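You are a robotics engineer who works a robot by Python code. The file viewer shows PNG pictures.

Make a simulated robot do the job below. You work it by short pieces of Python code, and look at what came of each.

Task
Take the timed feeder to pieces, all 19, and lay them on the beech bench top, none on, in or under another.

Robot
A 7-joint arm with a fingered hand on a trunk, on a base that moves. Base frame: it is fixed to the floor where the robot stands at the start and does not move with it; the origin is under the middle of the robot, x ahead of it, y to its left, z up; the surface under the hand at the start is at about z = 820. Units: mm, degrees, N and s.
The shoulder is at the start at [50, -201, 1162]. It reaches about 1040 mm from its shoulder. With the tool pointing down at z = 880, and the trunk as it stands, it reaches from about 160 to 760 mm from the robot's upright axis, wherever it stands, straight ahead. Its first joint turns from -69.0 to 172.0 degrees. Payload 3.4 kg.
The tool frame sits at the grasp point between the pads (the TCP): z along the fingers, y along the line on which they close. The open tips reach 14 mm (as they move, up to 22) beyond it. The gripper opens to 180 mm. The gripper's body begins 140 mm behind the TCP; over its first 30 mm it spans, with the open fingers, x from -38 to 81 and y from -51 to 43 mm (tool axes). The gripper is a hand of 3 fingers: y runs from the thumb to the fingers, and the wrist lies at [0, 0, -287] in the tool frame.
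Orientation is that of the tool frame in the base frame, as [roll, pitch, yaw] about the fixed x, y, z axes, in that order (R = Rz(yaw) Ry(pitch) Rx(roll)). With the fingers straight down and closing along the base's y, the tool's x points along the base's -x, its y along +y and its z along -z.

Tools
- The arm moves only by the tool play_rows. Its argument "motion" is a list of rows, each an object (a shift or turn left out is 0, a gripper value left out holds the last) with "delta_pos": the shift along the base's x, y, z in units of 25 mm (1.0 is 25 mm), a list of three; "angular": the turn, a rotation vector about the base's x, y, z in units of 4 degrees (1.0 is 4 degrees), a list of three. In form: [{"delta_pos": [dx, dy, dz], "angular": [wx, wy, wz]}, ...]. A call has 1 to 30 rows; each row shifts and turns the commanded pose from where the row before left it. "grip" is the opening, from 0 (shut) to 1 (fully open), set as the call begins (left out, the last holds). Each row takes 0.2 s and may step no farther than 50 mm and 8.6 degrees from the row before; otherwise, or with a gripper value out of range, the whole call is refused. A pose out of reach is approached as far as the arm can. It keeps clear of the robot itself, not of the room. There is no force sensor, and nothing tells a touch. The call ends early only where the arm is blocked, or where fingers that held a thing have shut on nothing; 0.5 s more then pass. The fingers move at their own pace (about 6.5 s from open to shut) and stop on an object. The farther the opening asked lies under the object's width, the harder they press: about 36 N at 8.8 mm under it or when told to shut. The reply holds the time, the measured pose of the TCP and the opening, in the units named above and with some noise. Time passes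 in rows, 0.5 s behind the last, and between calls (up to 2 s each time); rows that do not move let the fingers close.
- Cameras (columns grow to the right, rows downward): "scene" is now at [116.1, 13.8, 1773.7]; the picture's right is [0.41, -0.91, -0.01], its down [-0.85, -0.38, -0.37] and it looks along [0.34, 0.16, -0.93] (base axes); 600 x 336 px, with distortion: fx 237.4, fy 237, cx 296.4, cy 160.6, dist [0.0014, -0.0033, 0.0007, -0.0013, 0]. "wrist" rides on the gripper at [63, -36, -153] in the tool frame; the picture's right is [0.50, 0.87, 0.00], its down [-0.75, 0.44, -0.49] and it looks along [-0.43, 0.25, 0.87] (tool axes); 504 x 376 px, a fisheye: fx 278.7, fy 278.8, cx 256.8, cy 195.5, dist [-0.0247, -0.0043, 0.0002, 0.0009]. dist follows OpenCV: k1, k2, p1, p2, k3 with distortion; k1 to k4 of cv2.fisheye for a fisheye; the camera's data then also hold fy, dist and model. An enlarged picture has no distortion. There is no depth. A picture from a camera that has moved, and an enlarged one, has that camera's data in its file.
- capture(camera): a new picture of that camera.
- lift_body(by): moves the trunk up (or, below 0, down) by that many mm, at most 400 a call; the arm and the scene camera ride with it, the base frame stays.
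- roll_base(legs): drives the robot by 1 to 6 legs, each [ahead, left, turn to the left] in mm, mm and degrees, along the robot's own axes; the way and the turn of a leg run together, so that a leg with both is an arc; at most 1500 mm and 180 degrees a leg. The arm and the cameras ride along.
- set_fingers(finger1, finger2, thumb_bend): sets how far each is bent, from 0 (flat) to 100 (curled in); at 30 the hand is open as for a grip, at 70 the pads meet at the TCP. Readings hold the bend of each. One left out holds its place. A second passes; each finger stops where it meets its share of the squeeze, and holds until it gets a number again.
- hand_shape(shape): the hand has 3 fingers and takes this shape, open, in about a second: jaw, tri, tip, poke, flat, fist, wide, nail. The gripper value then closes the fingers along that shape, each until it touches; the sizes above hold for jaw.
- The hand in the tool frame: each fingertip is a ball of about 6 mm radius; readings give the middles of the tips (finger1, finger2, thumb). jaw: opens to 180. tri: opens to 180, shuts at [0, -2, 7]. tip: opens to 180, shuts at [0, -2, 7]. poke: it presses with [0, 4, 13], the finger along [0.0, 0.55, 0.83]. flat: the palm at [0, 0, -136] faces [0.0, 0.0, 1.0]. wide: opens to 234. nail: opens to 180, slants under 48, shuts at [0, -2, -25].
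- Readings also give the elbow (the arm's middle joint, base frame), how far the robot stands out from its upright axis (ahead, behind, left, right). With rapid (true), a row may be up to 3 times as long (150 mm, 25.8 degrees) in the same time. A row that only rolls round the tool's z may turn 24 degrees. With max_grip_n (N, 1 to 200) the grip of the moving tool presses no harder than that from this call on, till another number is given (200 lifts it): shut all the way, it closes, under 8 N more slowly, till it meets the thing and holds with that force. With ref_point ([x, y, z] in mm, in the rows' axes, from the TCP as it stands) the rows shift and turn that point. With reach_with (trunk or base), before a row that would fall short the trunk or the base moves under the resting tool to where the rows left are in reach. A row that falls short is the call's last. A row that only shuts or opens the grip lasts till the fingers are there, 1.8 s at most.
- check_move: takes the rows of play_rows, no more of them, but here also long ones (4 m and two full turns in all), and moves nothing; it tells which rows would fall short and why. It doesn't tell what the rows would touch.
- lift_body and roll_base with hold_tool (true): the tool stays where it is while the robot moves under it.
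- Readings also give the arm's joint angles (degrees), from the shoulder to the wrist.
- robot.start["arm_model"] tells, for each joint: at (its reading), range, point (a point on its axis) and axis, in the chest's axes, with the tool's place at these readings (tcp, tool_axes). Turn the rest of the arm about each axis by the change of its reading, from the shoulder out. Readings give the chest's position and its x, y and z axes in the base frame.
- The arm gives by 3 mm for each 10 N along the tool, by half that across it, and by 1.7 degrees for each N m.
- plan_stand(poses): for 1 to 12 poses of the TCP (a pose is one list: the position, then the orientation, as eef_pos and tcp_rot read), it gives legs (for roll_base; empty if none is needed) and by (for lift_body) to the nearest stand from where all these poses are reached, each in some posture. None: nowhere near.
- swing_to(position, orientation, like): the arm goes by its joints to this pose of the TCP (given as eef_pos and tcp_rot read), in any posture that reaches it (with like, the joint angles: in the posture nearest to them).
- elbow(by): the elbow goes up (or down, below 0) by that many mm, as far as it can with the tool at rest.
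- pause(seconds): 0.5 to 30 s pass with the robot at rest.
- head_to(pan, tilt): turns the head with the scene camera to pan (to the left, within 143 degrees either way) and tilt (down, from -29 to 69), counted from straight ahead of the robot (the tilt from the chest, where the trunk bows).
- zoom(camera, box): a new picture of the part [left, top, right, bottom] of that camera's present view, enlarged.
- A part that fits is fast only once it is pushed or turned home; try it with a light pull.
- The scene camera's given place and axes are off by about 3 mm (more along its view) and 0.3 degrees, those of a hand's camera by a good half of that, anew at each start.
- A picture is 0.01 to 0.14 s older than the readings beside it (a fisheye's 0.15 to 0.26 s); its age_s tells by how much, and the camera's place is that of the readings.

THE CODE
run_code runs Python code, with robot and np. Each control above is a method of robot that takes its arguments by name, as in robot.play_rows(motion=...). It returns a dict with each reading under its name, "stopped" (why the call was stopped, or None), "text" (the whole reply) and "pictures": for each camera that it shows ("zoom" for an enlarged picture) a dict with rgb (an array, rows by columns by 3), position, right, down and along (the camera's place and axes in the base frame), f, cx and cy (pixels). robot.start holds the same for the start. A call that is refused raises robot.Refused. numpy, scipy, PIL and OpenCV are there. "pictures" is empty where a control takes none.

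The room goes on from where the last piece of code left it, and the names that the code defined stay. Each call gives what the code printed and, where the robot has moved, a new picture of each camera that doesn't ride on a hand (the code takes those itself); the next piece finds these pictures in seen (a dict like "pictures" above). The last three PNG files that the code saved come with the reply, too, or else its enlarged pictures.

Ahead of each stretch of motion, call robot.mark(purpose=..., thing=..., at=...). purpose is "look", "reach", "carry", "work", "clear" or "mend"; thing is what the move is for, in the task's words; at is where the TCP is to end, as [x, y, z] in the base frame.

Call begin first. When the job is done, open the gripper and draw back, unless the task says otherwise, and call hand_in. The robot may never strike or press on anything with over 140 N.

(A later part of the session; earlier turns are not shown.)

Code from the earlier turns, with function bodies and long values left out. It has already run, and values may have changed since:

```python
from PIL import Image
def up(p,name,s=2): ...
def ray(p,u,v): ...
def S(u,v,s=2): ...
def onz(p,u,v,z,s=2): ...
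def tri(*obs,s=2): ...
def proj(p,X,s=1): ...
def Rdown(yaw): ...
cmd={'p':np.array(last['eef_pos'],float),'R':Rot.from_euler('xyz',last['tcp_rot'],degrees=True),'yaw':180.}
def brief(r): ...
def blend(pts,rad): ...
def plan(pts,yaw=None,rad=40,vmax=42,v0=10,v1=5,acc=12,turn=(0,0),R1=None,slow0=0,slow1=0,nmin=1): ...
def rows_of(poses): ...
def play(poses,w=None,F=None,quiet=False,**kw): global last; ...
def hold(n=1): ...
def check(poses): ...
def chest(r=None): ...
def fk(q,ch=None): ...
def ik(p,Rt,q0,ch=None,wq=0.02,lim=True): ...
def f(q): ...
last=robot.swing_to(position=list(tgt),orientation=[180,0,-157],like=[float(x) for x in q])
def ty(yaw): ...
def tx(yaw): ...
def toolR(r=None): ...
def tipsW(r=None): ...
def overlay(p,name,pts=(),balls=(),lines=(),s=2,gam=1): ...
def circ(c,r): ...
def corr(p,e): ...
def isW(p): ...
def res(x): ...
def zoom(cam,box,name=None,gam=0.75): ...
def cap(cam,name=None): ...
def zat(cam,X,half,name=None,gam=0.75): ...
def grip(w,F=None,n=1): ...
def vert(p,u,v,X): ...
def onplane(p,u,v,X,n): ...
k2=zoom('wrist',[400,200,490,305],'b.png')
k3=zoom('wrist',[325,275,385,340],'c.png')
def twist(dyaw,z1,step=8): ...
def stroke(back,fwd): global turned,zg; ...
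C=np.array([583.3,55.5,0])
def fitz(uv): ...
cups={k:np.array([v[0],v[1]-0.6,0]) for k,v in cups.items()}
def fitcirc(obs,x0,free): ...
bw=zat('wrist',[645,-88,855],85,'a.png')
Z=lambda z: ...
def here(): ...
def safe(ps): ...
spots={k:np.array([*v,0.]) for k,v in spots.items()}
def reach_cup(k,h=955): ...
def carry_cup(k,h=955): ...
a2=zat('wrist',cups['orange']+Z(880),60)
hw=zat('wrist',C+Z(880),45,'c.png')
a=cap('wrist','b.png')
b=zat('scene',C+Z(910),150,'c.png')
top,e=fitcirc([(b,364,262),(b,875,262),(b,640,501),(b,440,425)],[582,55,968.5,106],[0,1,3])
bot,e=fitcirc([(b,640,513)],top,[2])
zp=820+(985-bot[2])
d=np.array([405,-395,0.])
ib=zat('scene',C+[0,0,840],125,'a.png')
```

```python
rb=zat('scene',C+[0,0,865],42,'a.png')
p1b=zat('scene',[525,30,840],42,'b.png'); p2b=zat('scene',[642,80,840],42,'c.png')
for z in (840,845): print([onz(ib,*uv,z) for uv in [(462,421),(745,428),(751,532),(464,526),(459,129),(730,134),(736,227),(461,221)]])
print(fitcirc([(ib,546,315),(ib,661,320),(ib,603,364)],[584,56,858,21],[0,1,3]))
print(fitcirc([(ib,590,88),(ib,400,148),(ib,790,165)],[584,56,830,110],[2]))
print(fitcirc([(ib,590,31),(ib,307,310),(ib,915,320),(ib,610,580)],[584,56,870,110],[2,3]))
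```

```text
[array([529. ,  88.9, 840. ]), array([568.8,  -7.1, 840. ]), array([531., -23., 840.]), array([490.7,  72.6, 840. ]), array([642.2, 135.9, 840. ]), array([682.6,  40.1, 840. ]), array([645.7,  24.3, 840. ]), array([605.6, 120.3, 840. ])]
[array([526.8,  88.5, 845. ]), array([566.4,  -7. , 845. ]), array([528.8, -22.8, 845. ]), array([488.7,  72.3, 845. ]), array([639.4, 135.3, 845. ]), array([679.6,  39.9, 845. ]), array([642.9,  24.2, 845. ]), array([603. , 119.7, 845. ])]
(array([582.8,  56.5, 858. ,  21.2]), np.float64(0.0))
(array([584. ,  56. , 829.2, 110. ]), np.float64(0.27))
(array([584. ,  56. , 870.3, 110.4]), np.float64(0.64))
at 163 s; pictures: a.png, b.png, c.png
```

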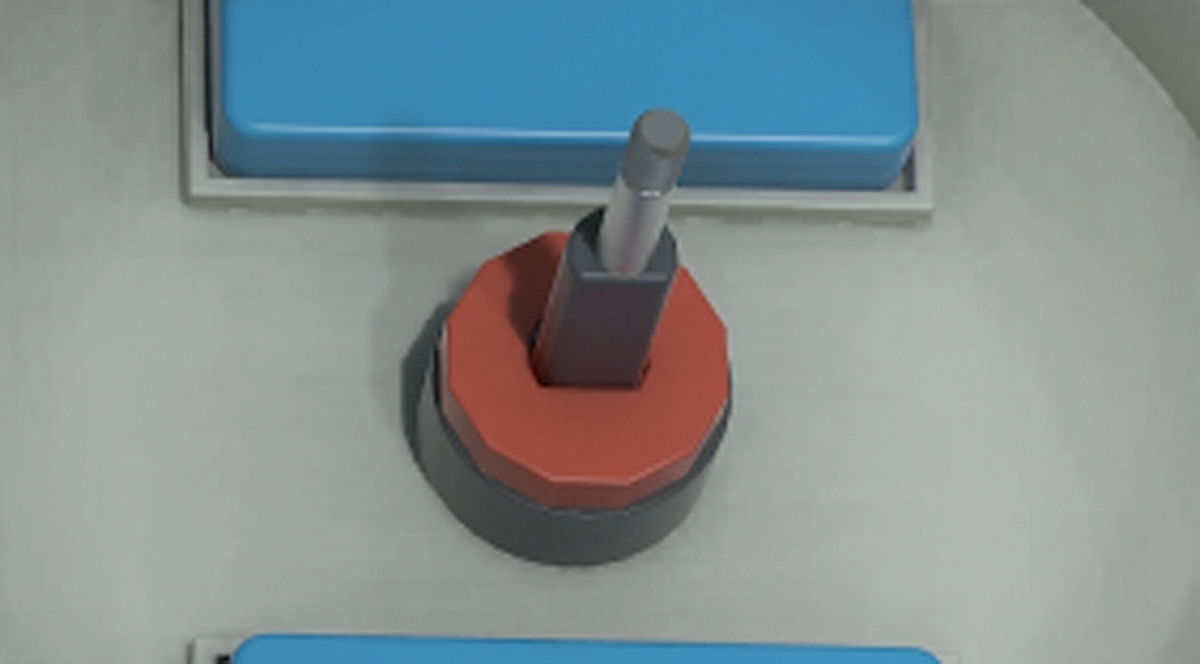

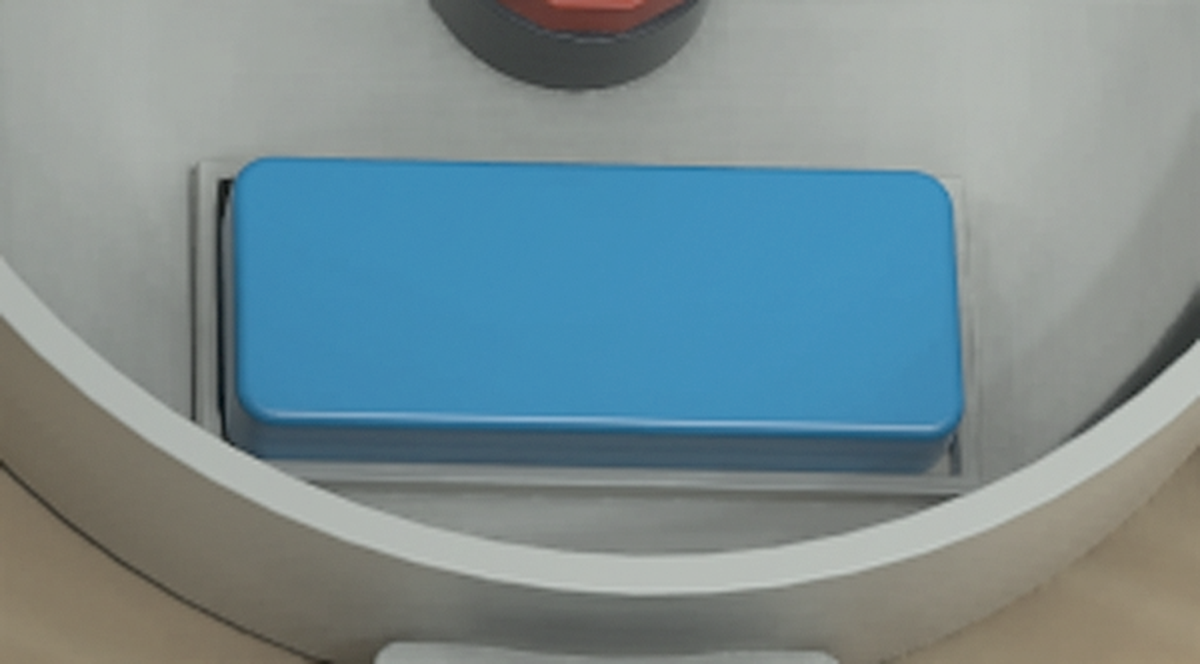

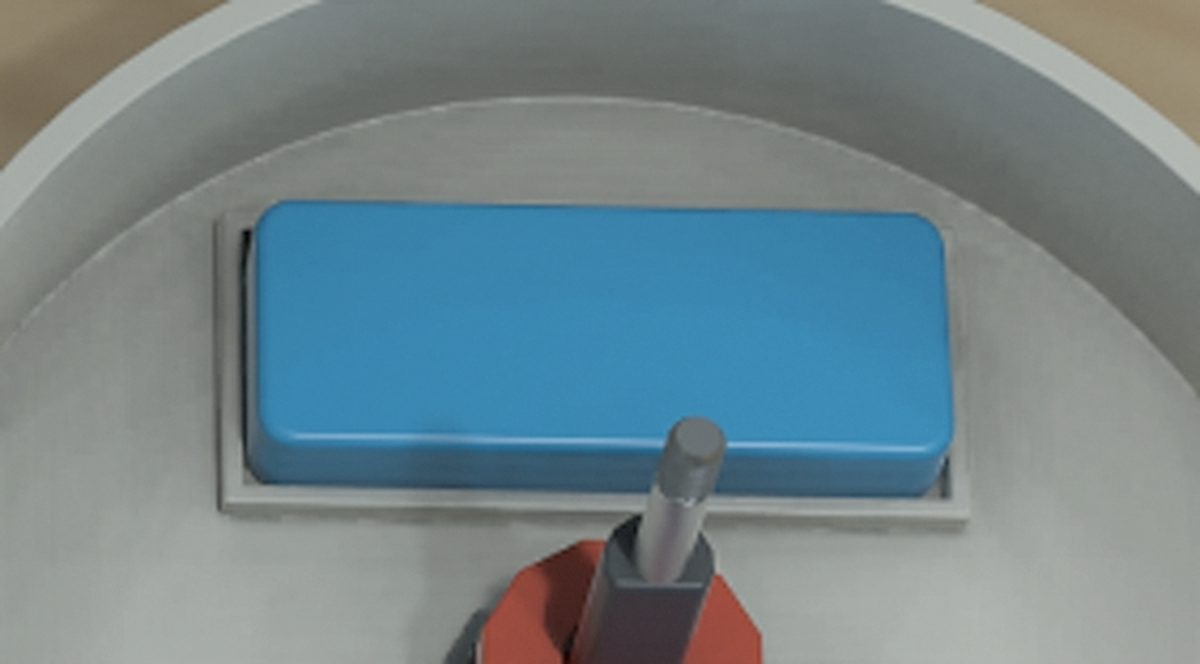

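```python
A=22.9; ua=np.array([np.cos(np.radians(A)),np.sin(np.radians(A)),0]); va=np.array([-ua[1],ua[0],0])
def loc(X): X=np.array(X); return np.array([(X-C)@ua,(X-C)@va,X[2]])
for n,o in dict(FR=[(bw,973,211),(k2,366,287)],FL=[(bw,940,625),(k2,636,446)],BR=[(bw,114,209),(k3,374,681)],pOF=[(bw,932,253),(k2,357,331)],pOB=[(bw,779,253),(k2,214,446)],pIF=[(bw,914,594),(k2,581,459)],p4OB=[(bw,152,249),(k3,469,662)]).items():
    X,e=tri(*o); print(n,loc(X),e)
print('wall',loc(onz(bw,570,676,867)),loc(onz(bw,570,712,867)))
robot.mark(purpose='clear',thing='carousel of the feeder',at=list(here()+Z(885)))
play(hold(1),w=56,quiet=True)
robot.mark(purpose='reach',thing='red drive wheel of the feeder',at=list(C+Z(860)))
play(safe(plan([here()+Z(975),C+Z(975),C+Z(885)],rad=[80,28],slow0=12,v1=8,vmax=46)))
a=zat('wrist',C+Z(855),42,'a.png'); b=zat('scene',C+Z(860),42,'b.png'); iw=zat('wrist',C+Z(840),125,'c.png')
```

```text
FR [ -73.6 -187.6  849.2] [0.5, 0.5]
FL [ -73.6 -122.5  848. ] [0.5, 0.5]
BR [  75.9 -187.2  849.4] [1.3, 1.3]
pOF [ -67.1 -181.8  849.2] [0.2, 0.2]
pOB [ -40.2 -181.8  849.1] [0.2, 0.2]
pIF [ -67.7 -128.2  848.4] [0.5, 0.5]
p4OB [  70.  -181.5  849.4] [1.9, 1.9]
wall [   0.4 -114.4  867. ] [   1.  -107.9  867. ]
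t 168.7 pos [582.8, 53.3, 887.0] rot [179.9, -0.1, -97.0] w 56.6 bend [58.0, 58.0, 57.0] stop None
   tips [[30.6, 16.7, 7.7], [-28.9, 17.0, 6.0], [-0.5, -33.8, 8.2]] q [104.0, 14.4, -100.3, 75.3, -80.4, 84.0, 66.7] elb [428.1, -268.6, 1209.7]
at 169 s; pictures: scene, a.png, b.png, c.png
```

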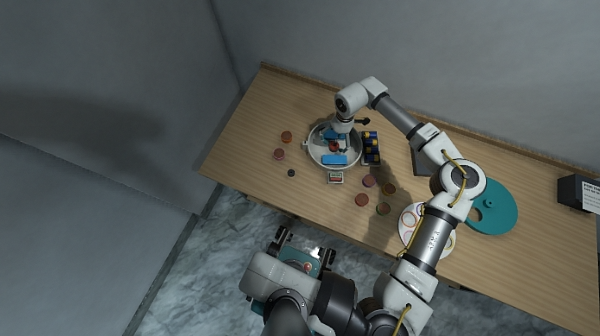

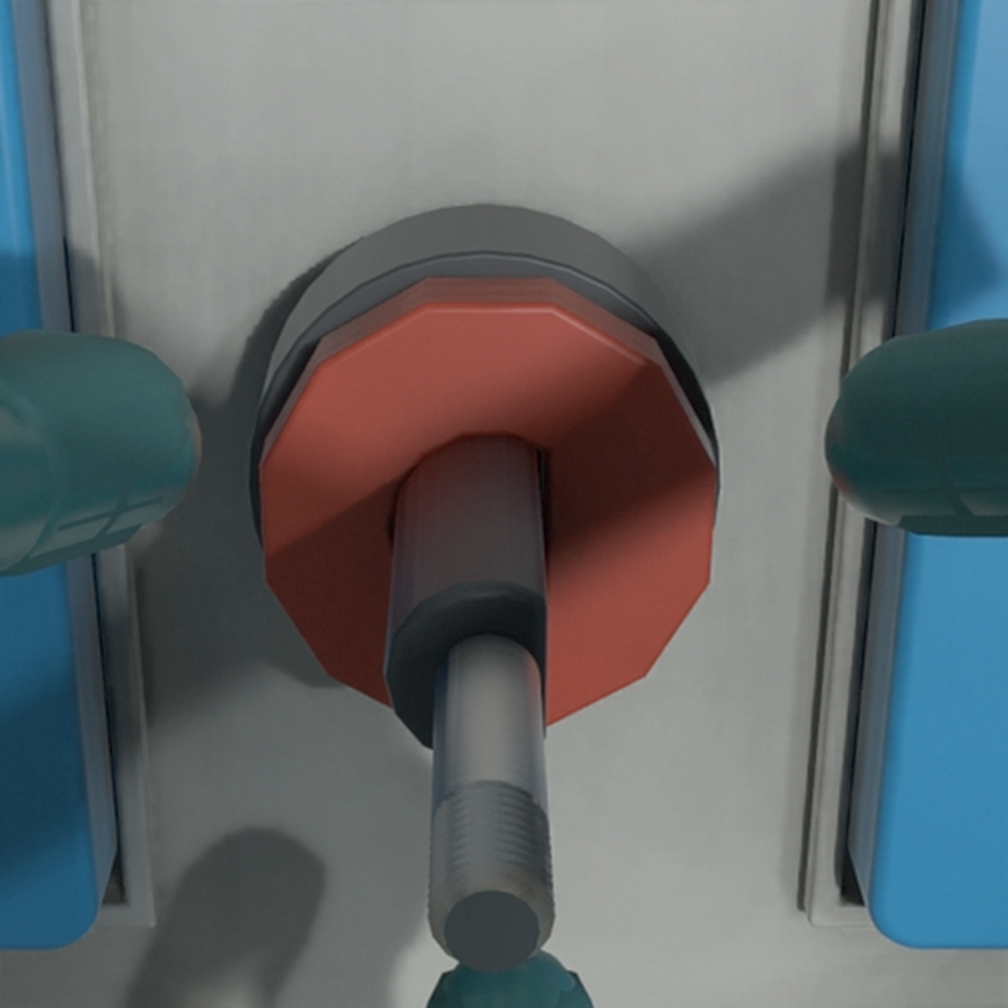

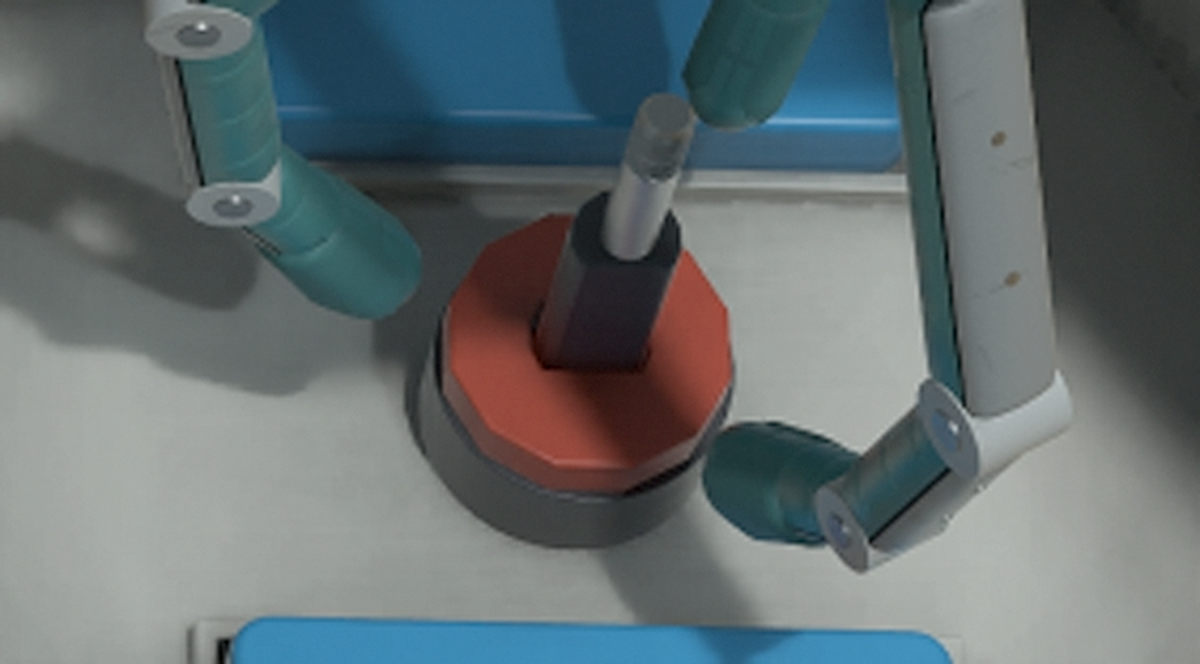

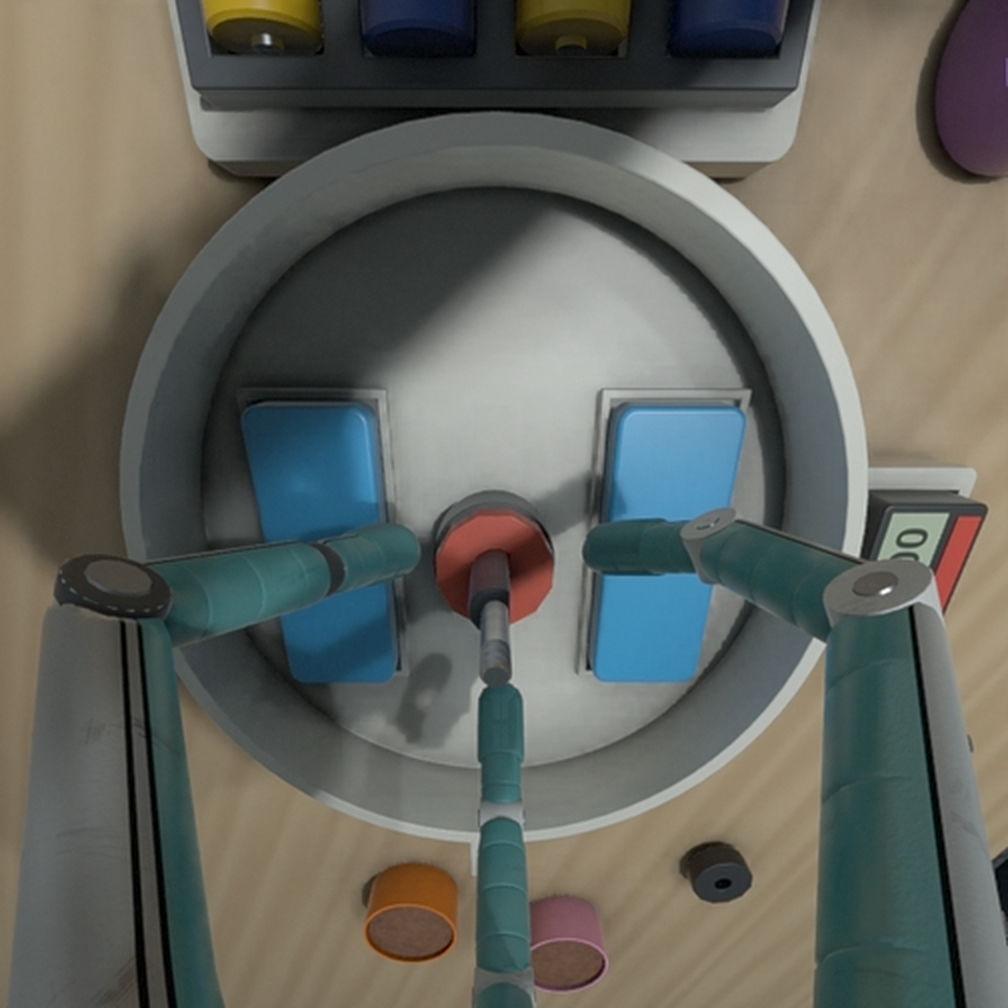

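```python
print([cap('wrist')['position'] for _ in range(3)],a['position'])
for u,v in [((430,304),(729,310)),((554,306),(731,376)),((715,468),(628,467)),((711,581),(553,465)),((266,582),(552,214)),((492,927),(665,115))]:
    X,e=tri((a,*u),(b,*v)); print(loc(X),e)
print('tip',tri((a,902,440),(b,745,477)),tipsW()[0]); print('thumb',tri((a,126,440),(b,730,86)),tipsW()[2])
X,_=tri((a,430,304),(b,729,310)); print(vert(a,430,278,X))
X,_=tri((a,715,468),(b,628,467)); print(vert(b,621,492,X))
for u,v in [((iw,746,404),(ib,751,532)),((iw,616,404),(ib,745,428)),((iw,593,682),(ib,462,421)),((iw,697,682),(ib,464,526)),((iw,372,404),(ib,736,227)),((iw,240,404),(ib,730,134)),((iw,293,682),(ib,459,129)),((iw,392,682),(ib,461,221)),((iw,386,389),(ib,740,255))]:
    X,e=tri(u,v); print('pack',loc(X),e)
print(fitcirc([(iw,500,112),(iw,120,470),(iw,868,490),(iw,400,830),(iw,600,826)],[583,55,867,116],[0,1,3]))
print(fitcirc([(iw,500,145),(iw,140,480),(iw,848,490),(iw,600,814)],[583,55,867,110],[0,1,3]))
```

```text
[array([ 613. ,  -10. , 1041.2]), array([ 613. ,  -10. , 1041.2]), array([ 613. ,  -10. , 1041.2])] [ 613.   -10.  1041.2]
[  6.1 -19.9 855.3] [0.0, 0.0]
[ -4.4 -19.7 855.1] [0.1, 0.1]
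[-18.6  -4.7 853.4] [0.2, 0.2]
[-18.7   6.  853.4] [0.3, 0.3]
[ 21.    5.2 855.2] [0.1, 0.1]
[  1.5  -0.2 923.7] [0.5, 0.5]
tip (array([561.7,  28.6, 877.9]), [0.7, 0.7]) [562.5  25.  879.4]
thumb (array([615.9,  51. , 881.8]), [0.4, 0.4]) [616.4  49.7 878.7]
[596.8  39.6 847.3]
[568.   43.8 845. ]
pack [-78.8 -51.8 840.3] [0.2, 0.2]
pack [-37.5 -51.8 839.9] [0.3, 0.3]
pack [-38.3  51.8 842.1] [0.4, 0.4]
pack [-80.1  51.6 842.6] [0.6, 0.6]
pack [ 39.4 -51.7 849.8] [1.0, 1.0]
pack [ 80.7 -51.7 846.8] [0.8, 0.8]
pack [ 82.9  51.4 843.2] [0.8, 0.8]
pack [ 43.   51.1 843.7] [0.8, 0.8]
pack [ 36.8 -55.3 833.6] [0.0, 0.0]
(array([584.7,  56.2, 867. , 114.9]), np.float64(0.2))
(array([585. ,  55.8, 867. , 109. ]), np.float64(0.37))
at 169 s; pictures: none, as the robot has not moved
```

```python
g=np.array([584.2,55.8,0])
play(plan([g+Z(858)],v1=4))
grip(0,F=14)
a=zat('wrist',g+Z(853),42,'a.png'); b=zat('scene',g+Z(860),42,'b.png')
```

```text
t 169.7 pos [580.9, 55.7, 860.8] rot [179.9, -0.1, -97.0] w 56.6 bend [58.0, 58.0, 57.0] stop None
   tips [[30.6, 16.7, 7.7], [-28.9, 17.0, 6.0], [-0.5, -33.8, 8.2]] q [101.9, 14.0, -101.3, 74.9, -81.9, 82.1, 66.9] elb [428.0, -266.8, 1195.6]
t 171.2 pos [581.4, 55.4, 860.6] rot [-180.0, 0.0, -97.0] w 37.4 bend [62.0, 63.0, 61.0] stop None
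   tips [[21.5, 11.4, 7.8], [-19.9, 12.4, 7.1], [0.2, -24.2, 6.5]] q [101.9, 14.1, -101.3, 74.9, -82.0, 82.1, 66.9] elb [428.0, -266.8, 1195.6]
at 171 s; pictures: scene, a.png, b.png
```

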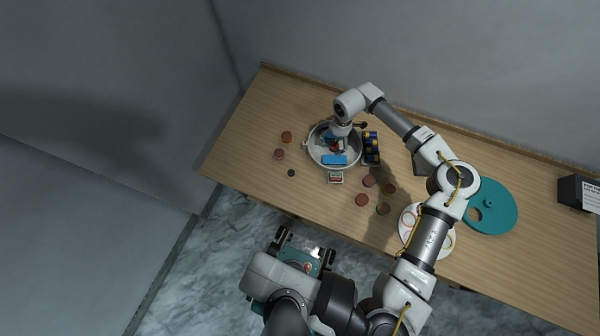

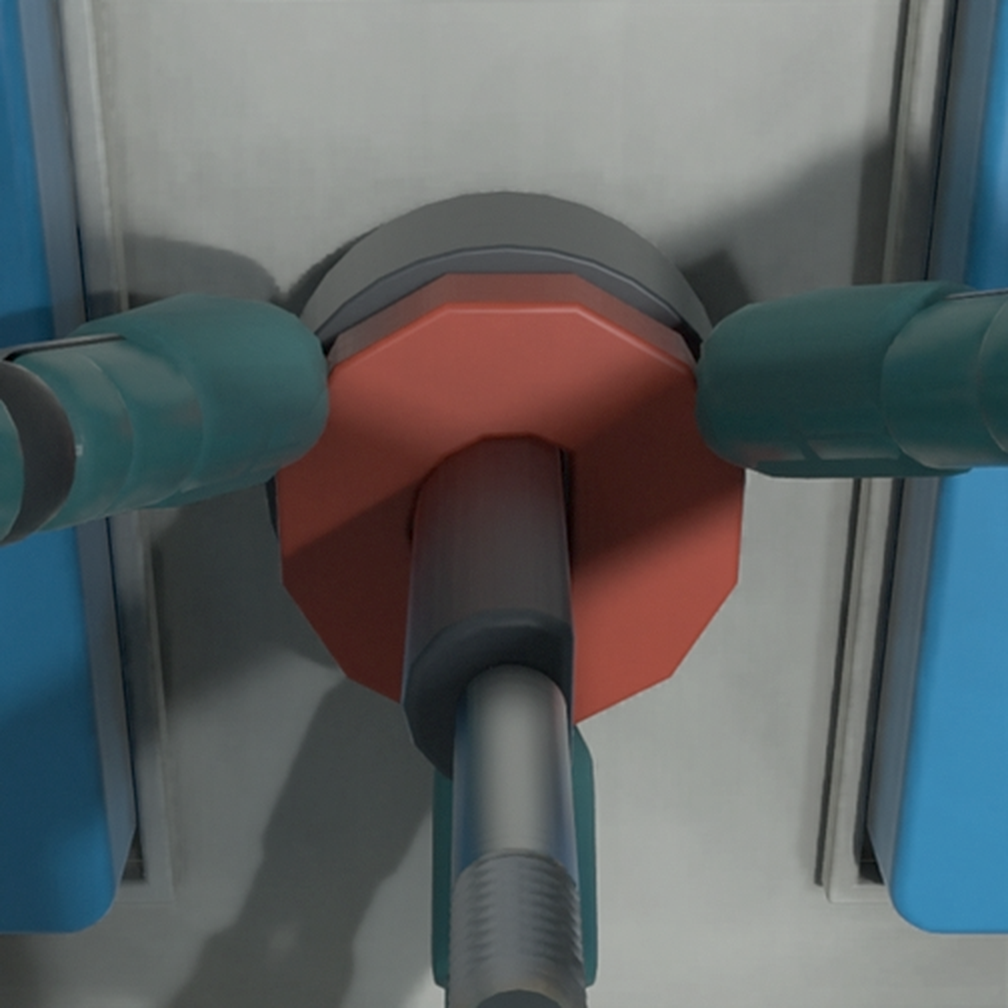

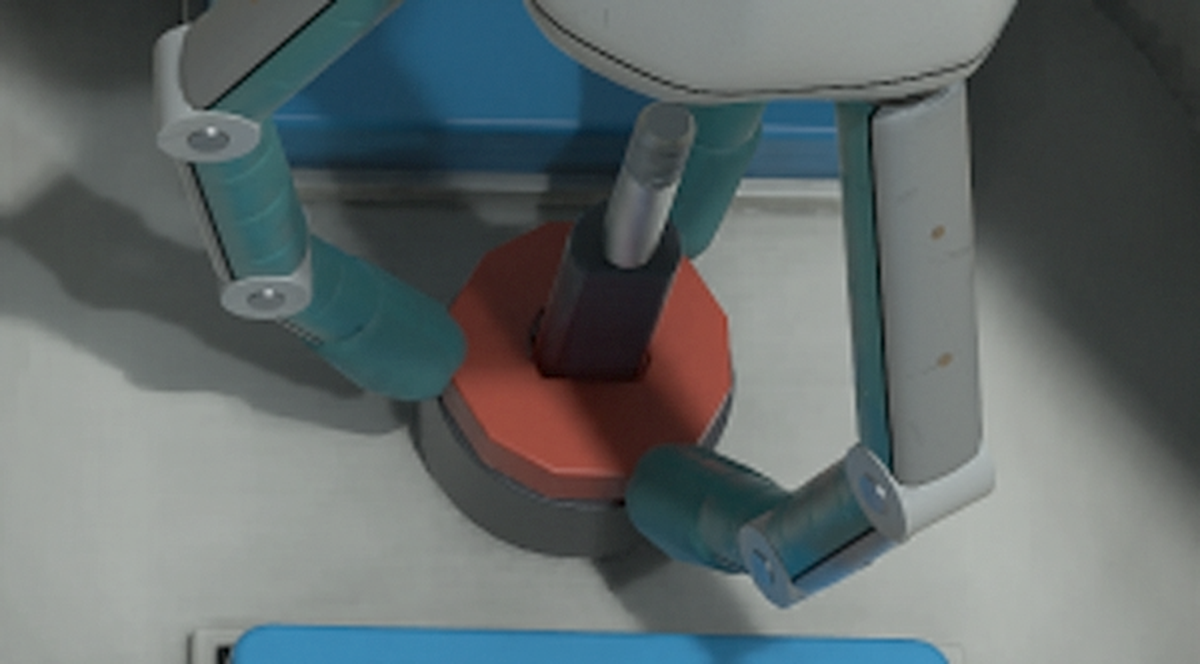

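```python
print(a['position'])
V=[]
for u,v in [((447,305),(727,318)),((578,306),(731,385)),((741,581),(555,473)),((283,584),(552,223))]:
    X,e=tri((a,*u),(b,*v)); print(loc(X),e)
print('tip',tri((a,770,377),(b,670,490)),tipsW()[0])
for z in (850,852,854,856): print(z,np.linalg.norm(onz(a,283,584,z)-onz(a,739,582,z)))
overlay(a,'a.png',balls=[(X,6.2) for X in tipsW()],gam=.7)
overlay(b,'b.png',balls=[(X,6.2) for X in tipsW()],gam=.7)
```

```text
[ 613.3  -10.2 1014.9]
[  5.9 -20.  854.8] [0.5, 0.5]
[ -4.9 -20.1 855.1] [0.4, 0.4]
[-19.7   5.5 854.8] [0.9, 0.9]
[ 20.6   5.1 855.4] [0.3, 0.3]
tip (array([568.6,  36.3, 851.8]), [1.5, 1.5]) [567.5  35.4 852.8]
850 41.696097938243305
852 41.19026384814897
854 40.68442975805475
856 40.17859566796041
at 171 s; pictures: a.png, b.png
```

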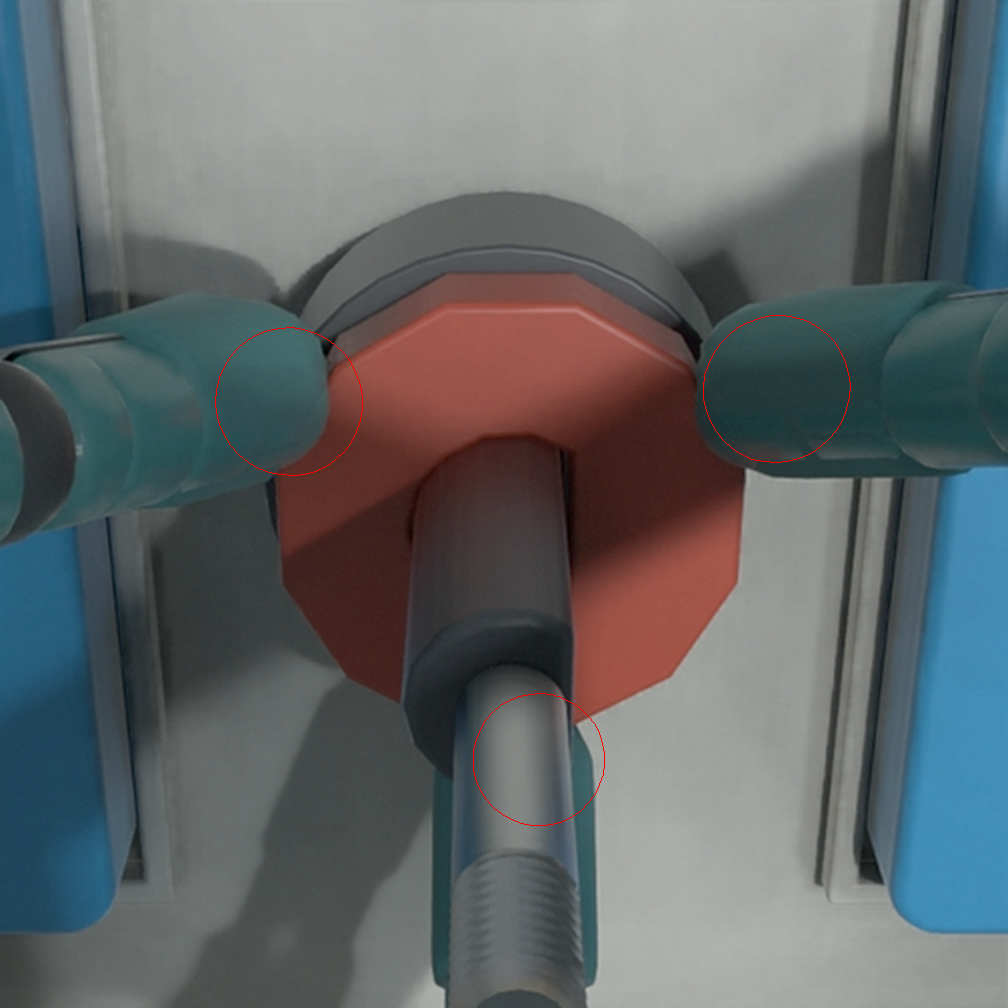

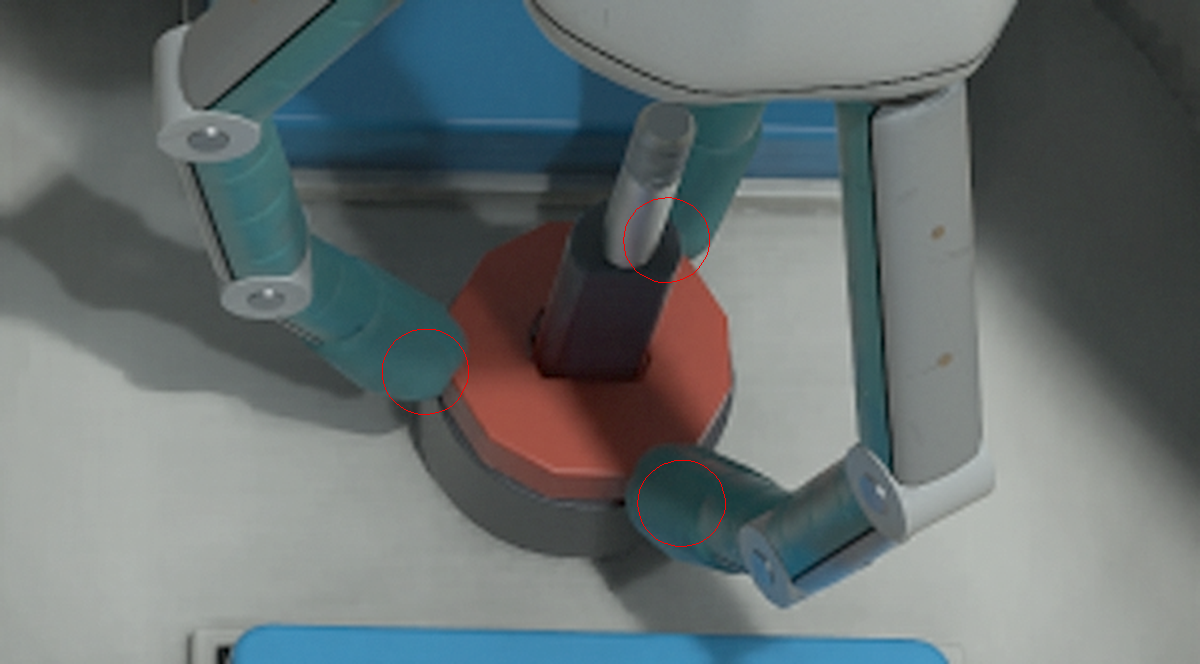

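```python
d=np.array([350,95,0.])
robot.mark(purpose='carry',thing='red drive wheel of the feeder',at=list(d+Z(833)))
play(plan([g+Z(872)],vmax=5,v0=3,v1=5))
a=zat('wrist',g+Z(867),42,'a.png'); b=zat('scene',g+Z(860),42,'b.png')
```

```text
t 172.5 pos [582.8, 55.3, 872.5] rot [-180.0, -0.1, -97.0] w 37.6 bend [62.0, 63.0, 61.0] stop None
   tips [[21.5, 11.4, 7.8], [-19.9, 12.4, 7.1], [0.2, -24.2, 6.5]] q [102.9, 14.2, -100.7, 75.1, -81.3, 83.1, 66.8] elb [428.6, -264.7, 1203.7]
at 172 s; pictures: scene, a.png, b.png
```

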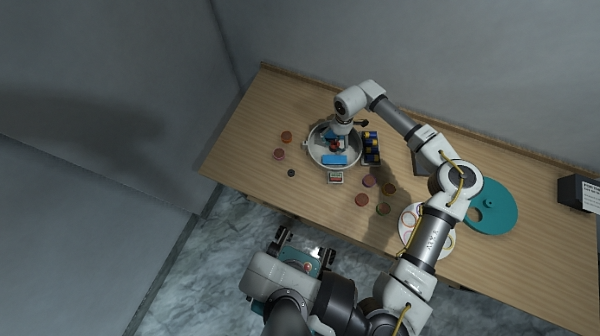

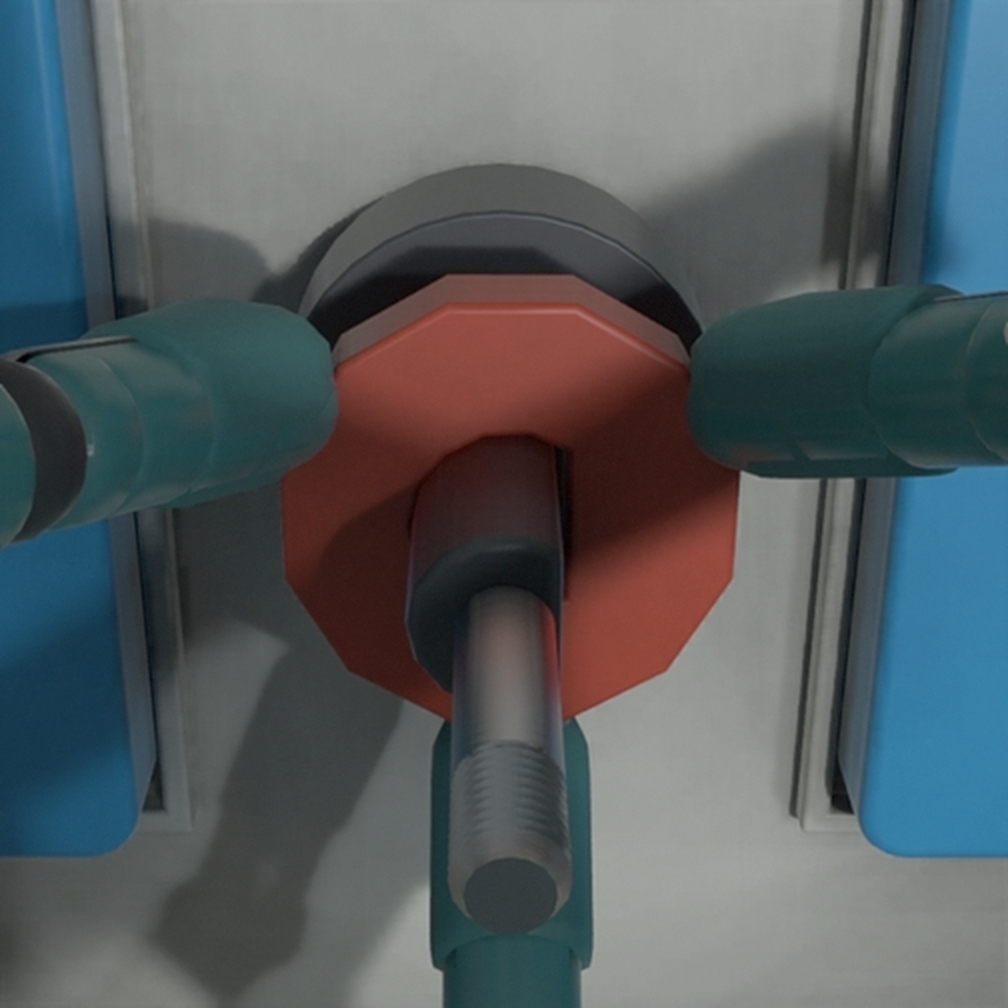

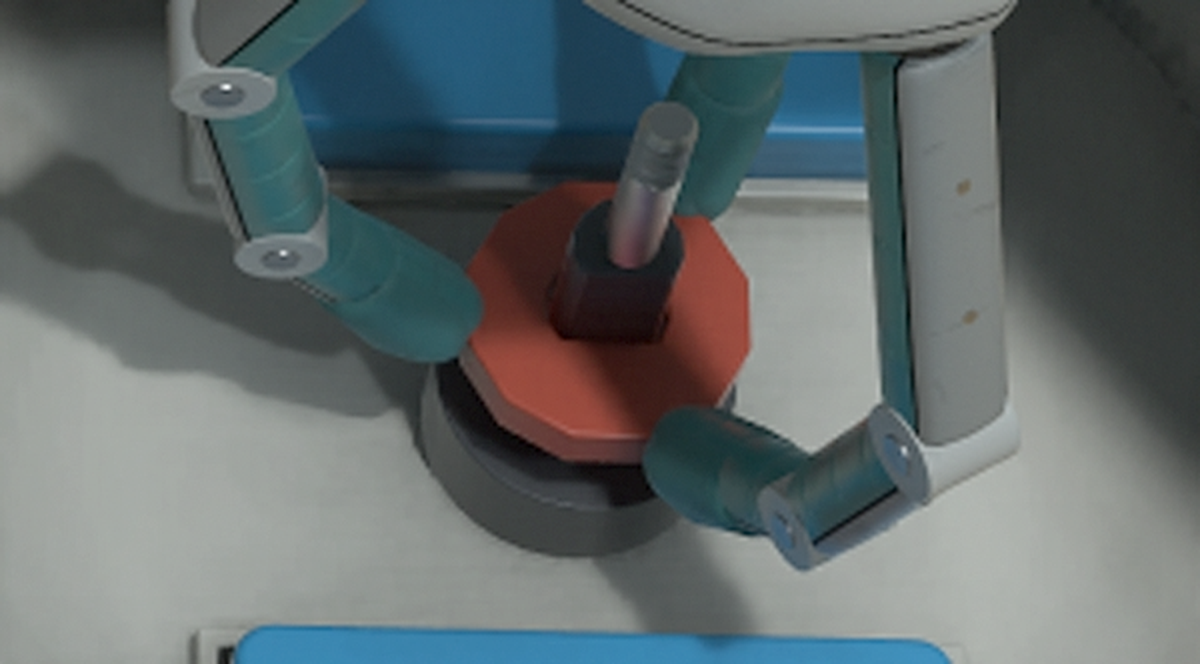

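```python
d=np.array([365,95,0.])
robot.mark(purpose='carry',thing='red drive wheel of the feeder',at=list(d+Z(833)))
play(safe(plan([g+Z(972),d+Z(960),d+Z(833)],rad=[24,60],v0=7,slow0=30,vmax=30,acc=7,slow1=7,v1=3.5)))
a=zat('wrist',d+Z(828),42,'a.png'); b=zat('scene',d+Z(828),60,'b.png'); c=cap('wrist','c.png')
```

```text
t 177.2 pos [364.0, 94.3, 835.9] rot [-180.0, -0.1, -97.0] w 38.4 bend [62.0, 63.0, 61.0] stop None
   tips [[21.5, 11.4, 7.8], [-19.9, 12.4, 7.1], [0.4, -24.1, 7.1]] q [103.8, 10.9, -103.4, 108.6, -86.4, 76.4, 103.5] elb [432.4, -243.6, 1206.7]
at 177 s; pictures: scene, a.png, b.png, c.png
```

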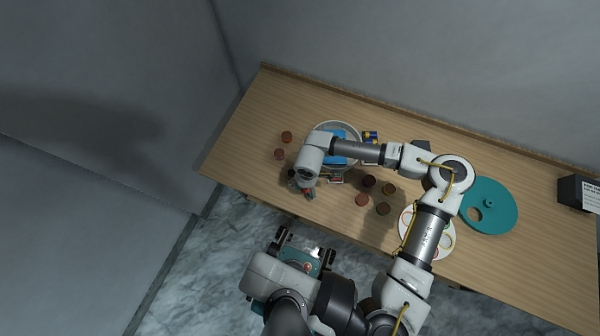

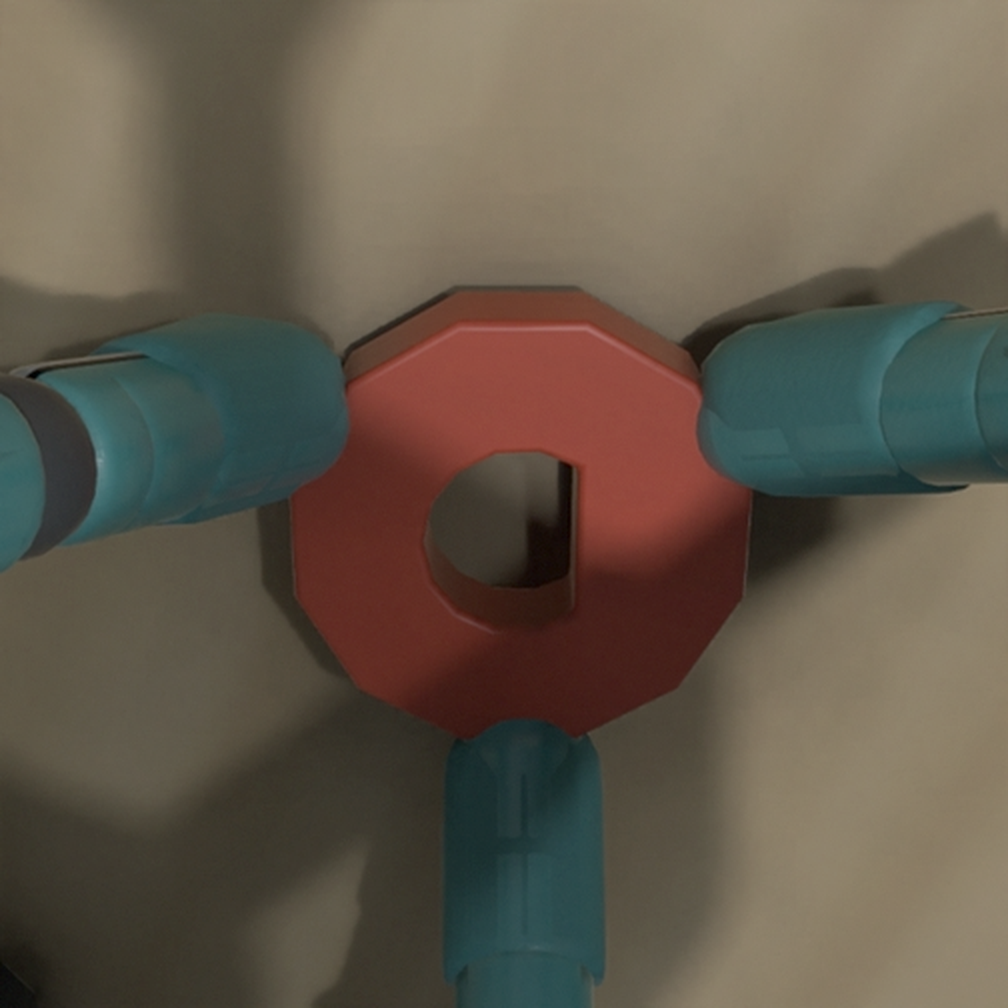

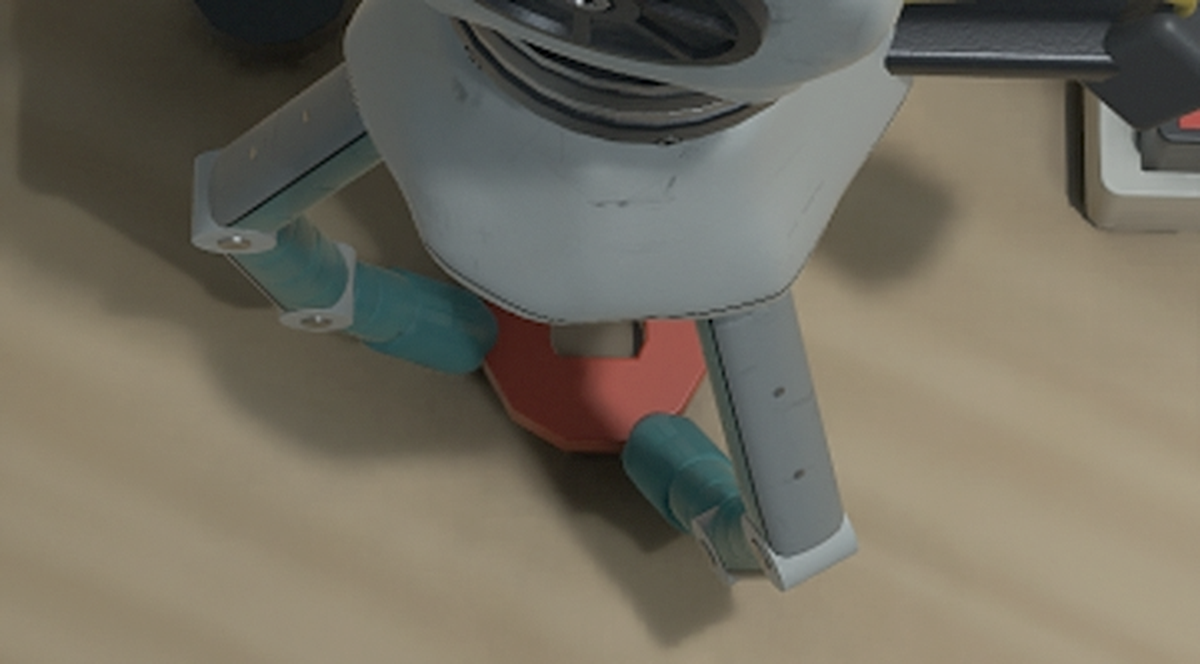

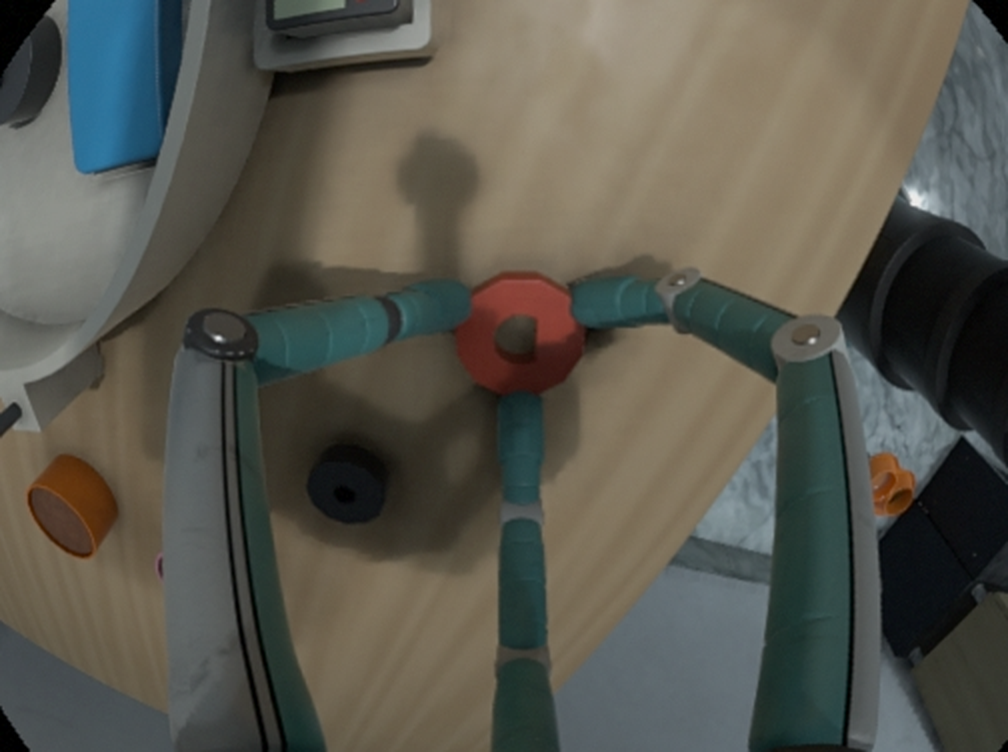

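```python
sv=zoom('wrist',[5,0,115,110]); tv=zoom('wrist',[120,0,230,60])
C=np.array([584.3,55.8,0])
robot.mark(purpose='clear',thing='red drive wheel of the feeder',at=list(here()+Z(860)))
play(hold(1),w=54,quiet=True)
g=C-50.3*ua
robot.mark(purpose='reach',thing='front ice pack of the feeder',at=list(g+Z(845)))
play(safe(plan([here()+Z(945),g+Z(945),g+Z(880)],yaw=233,rad=[70,35],turn=(25,50),slow0=10,v1=8,vmax=46)),w=67)
a=zat('wrist',g+Z(843)-10*ua,70,'a.png'); b=zat('scene',g+Z(850),60,'b.png'); overlay(sv,'c.png',gam=.7)
```

```text
t 181.9 pos [536.2, 36.6, 880.5] rot [179.8, 0.0, -127.2] w 67.0 bend [55.0, 55.0, 55.0] stop None
   tips [[34.5, 19.9, 7.5], [-34.2, 20.0, 7.0], [0.1, -39.1, 6.7]] q [105.3, 19.2, -102.2, 86.8, -80.6, 81.4, 103.1] elb [420.0, -298.3, 1218.1]
at 182 s; pictures: scene, a.png, b.png, c.png
```

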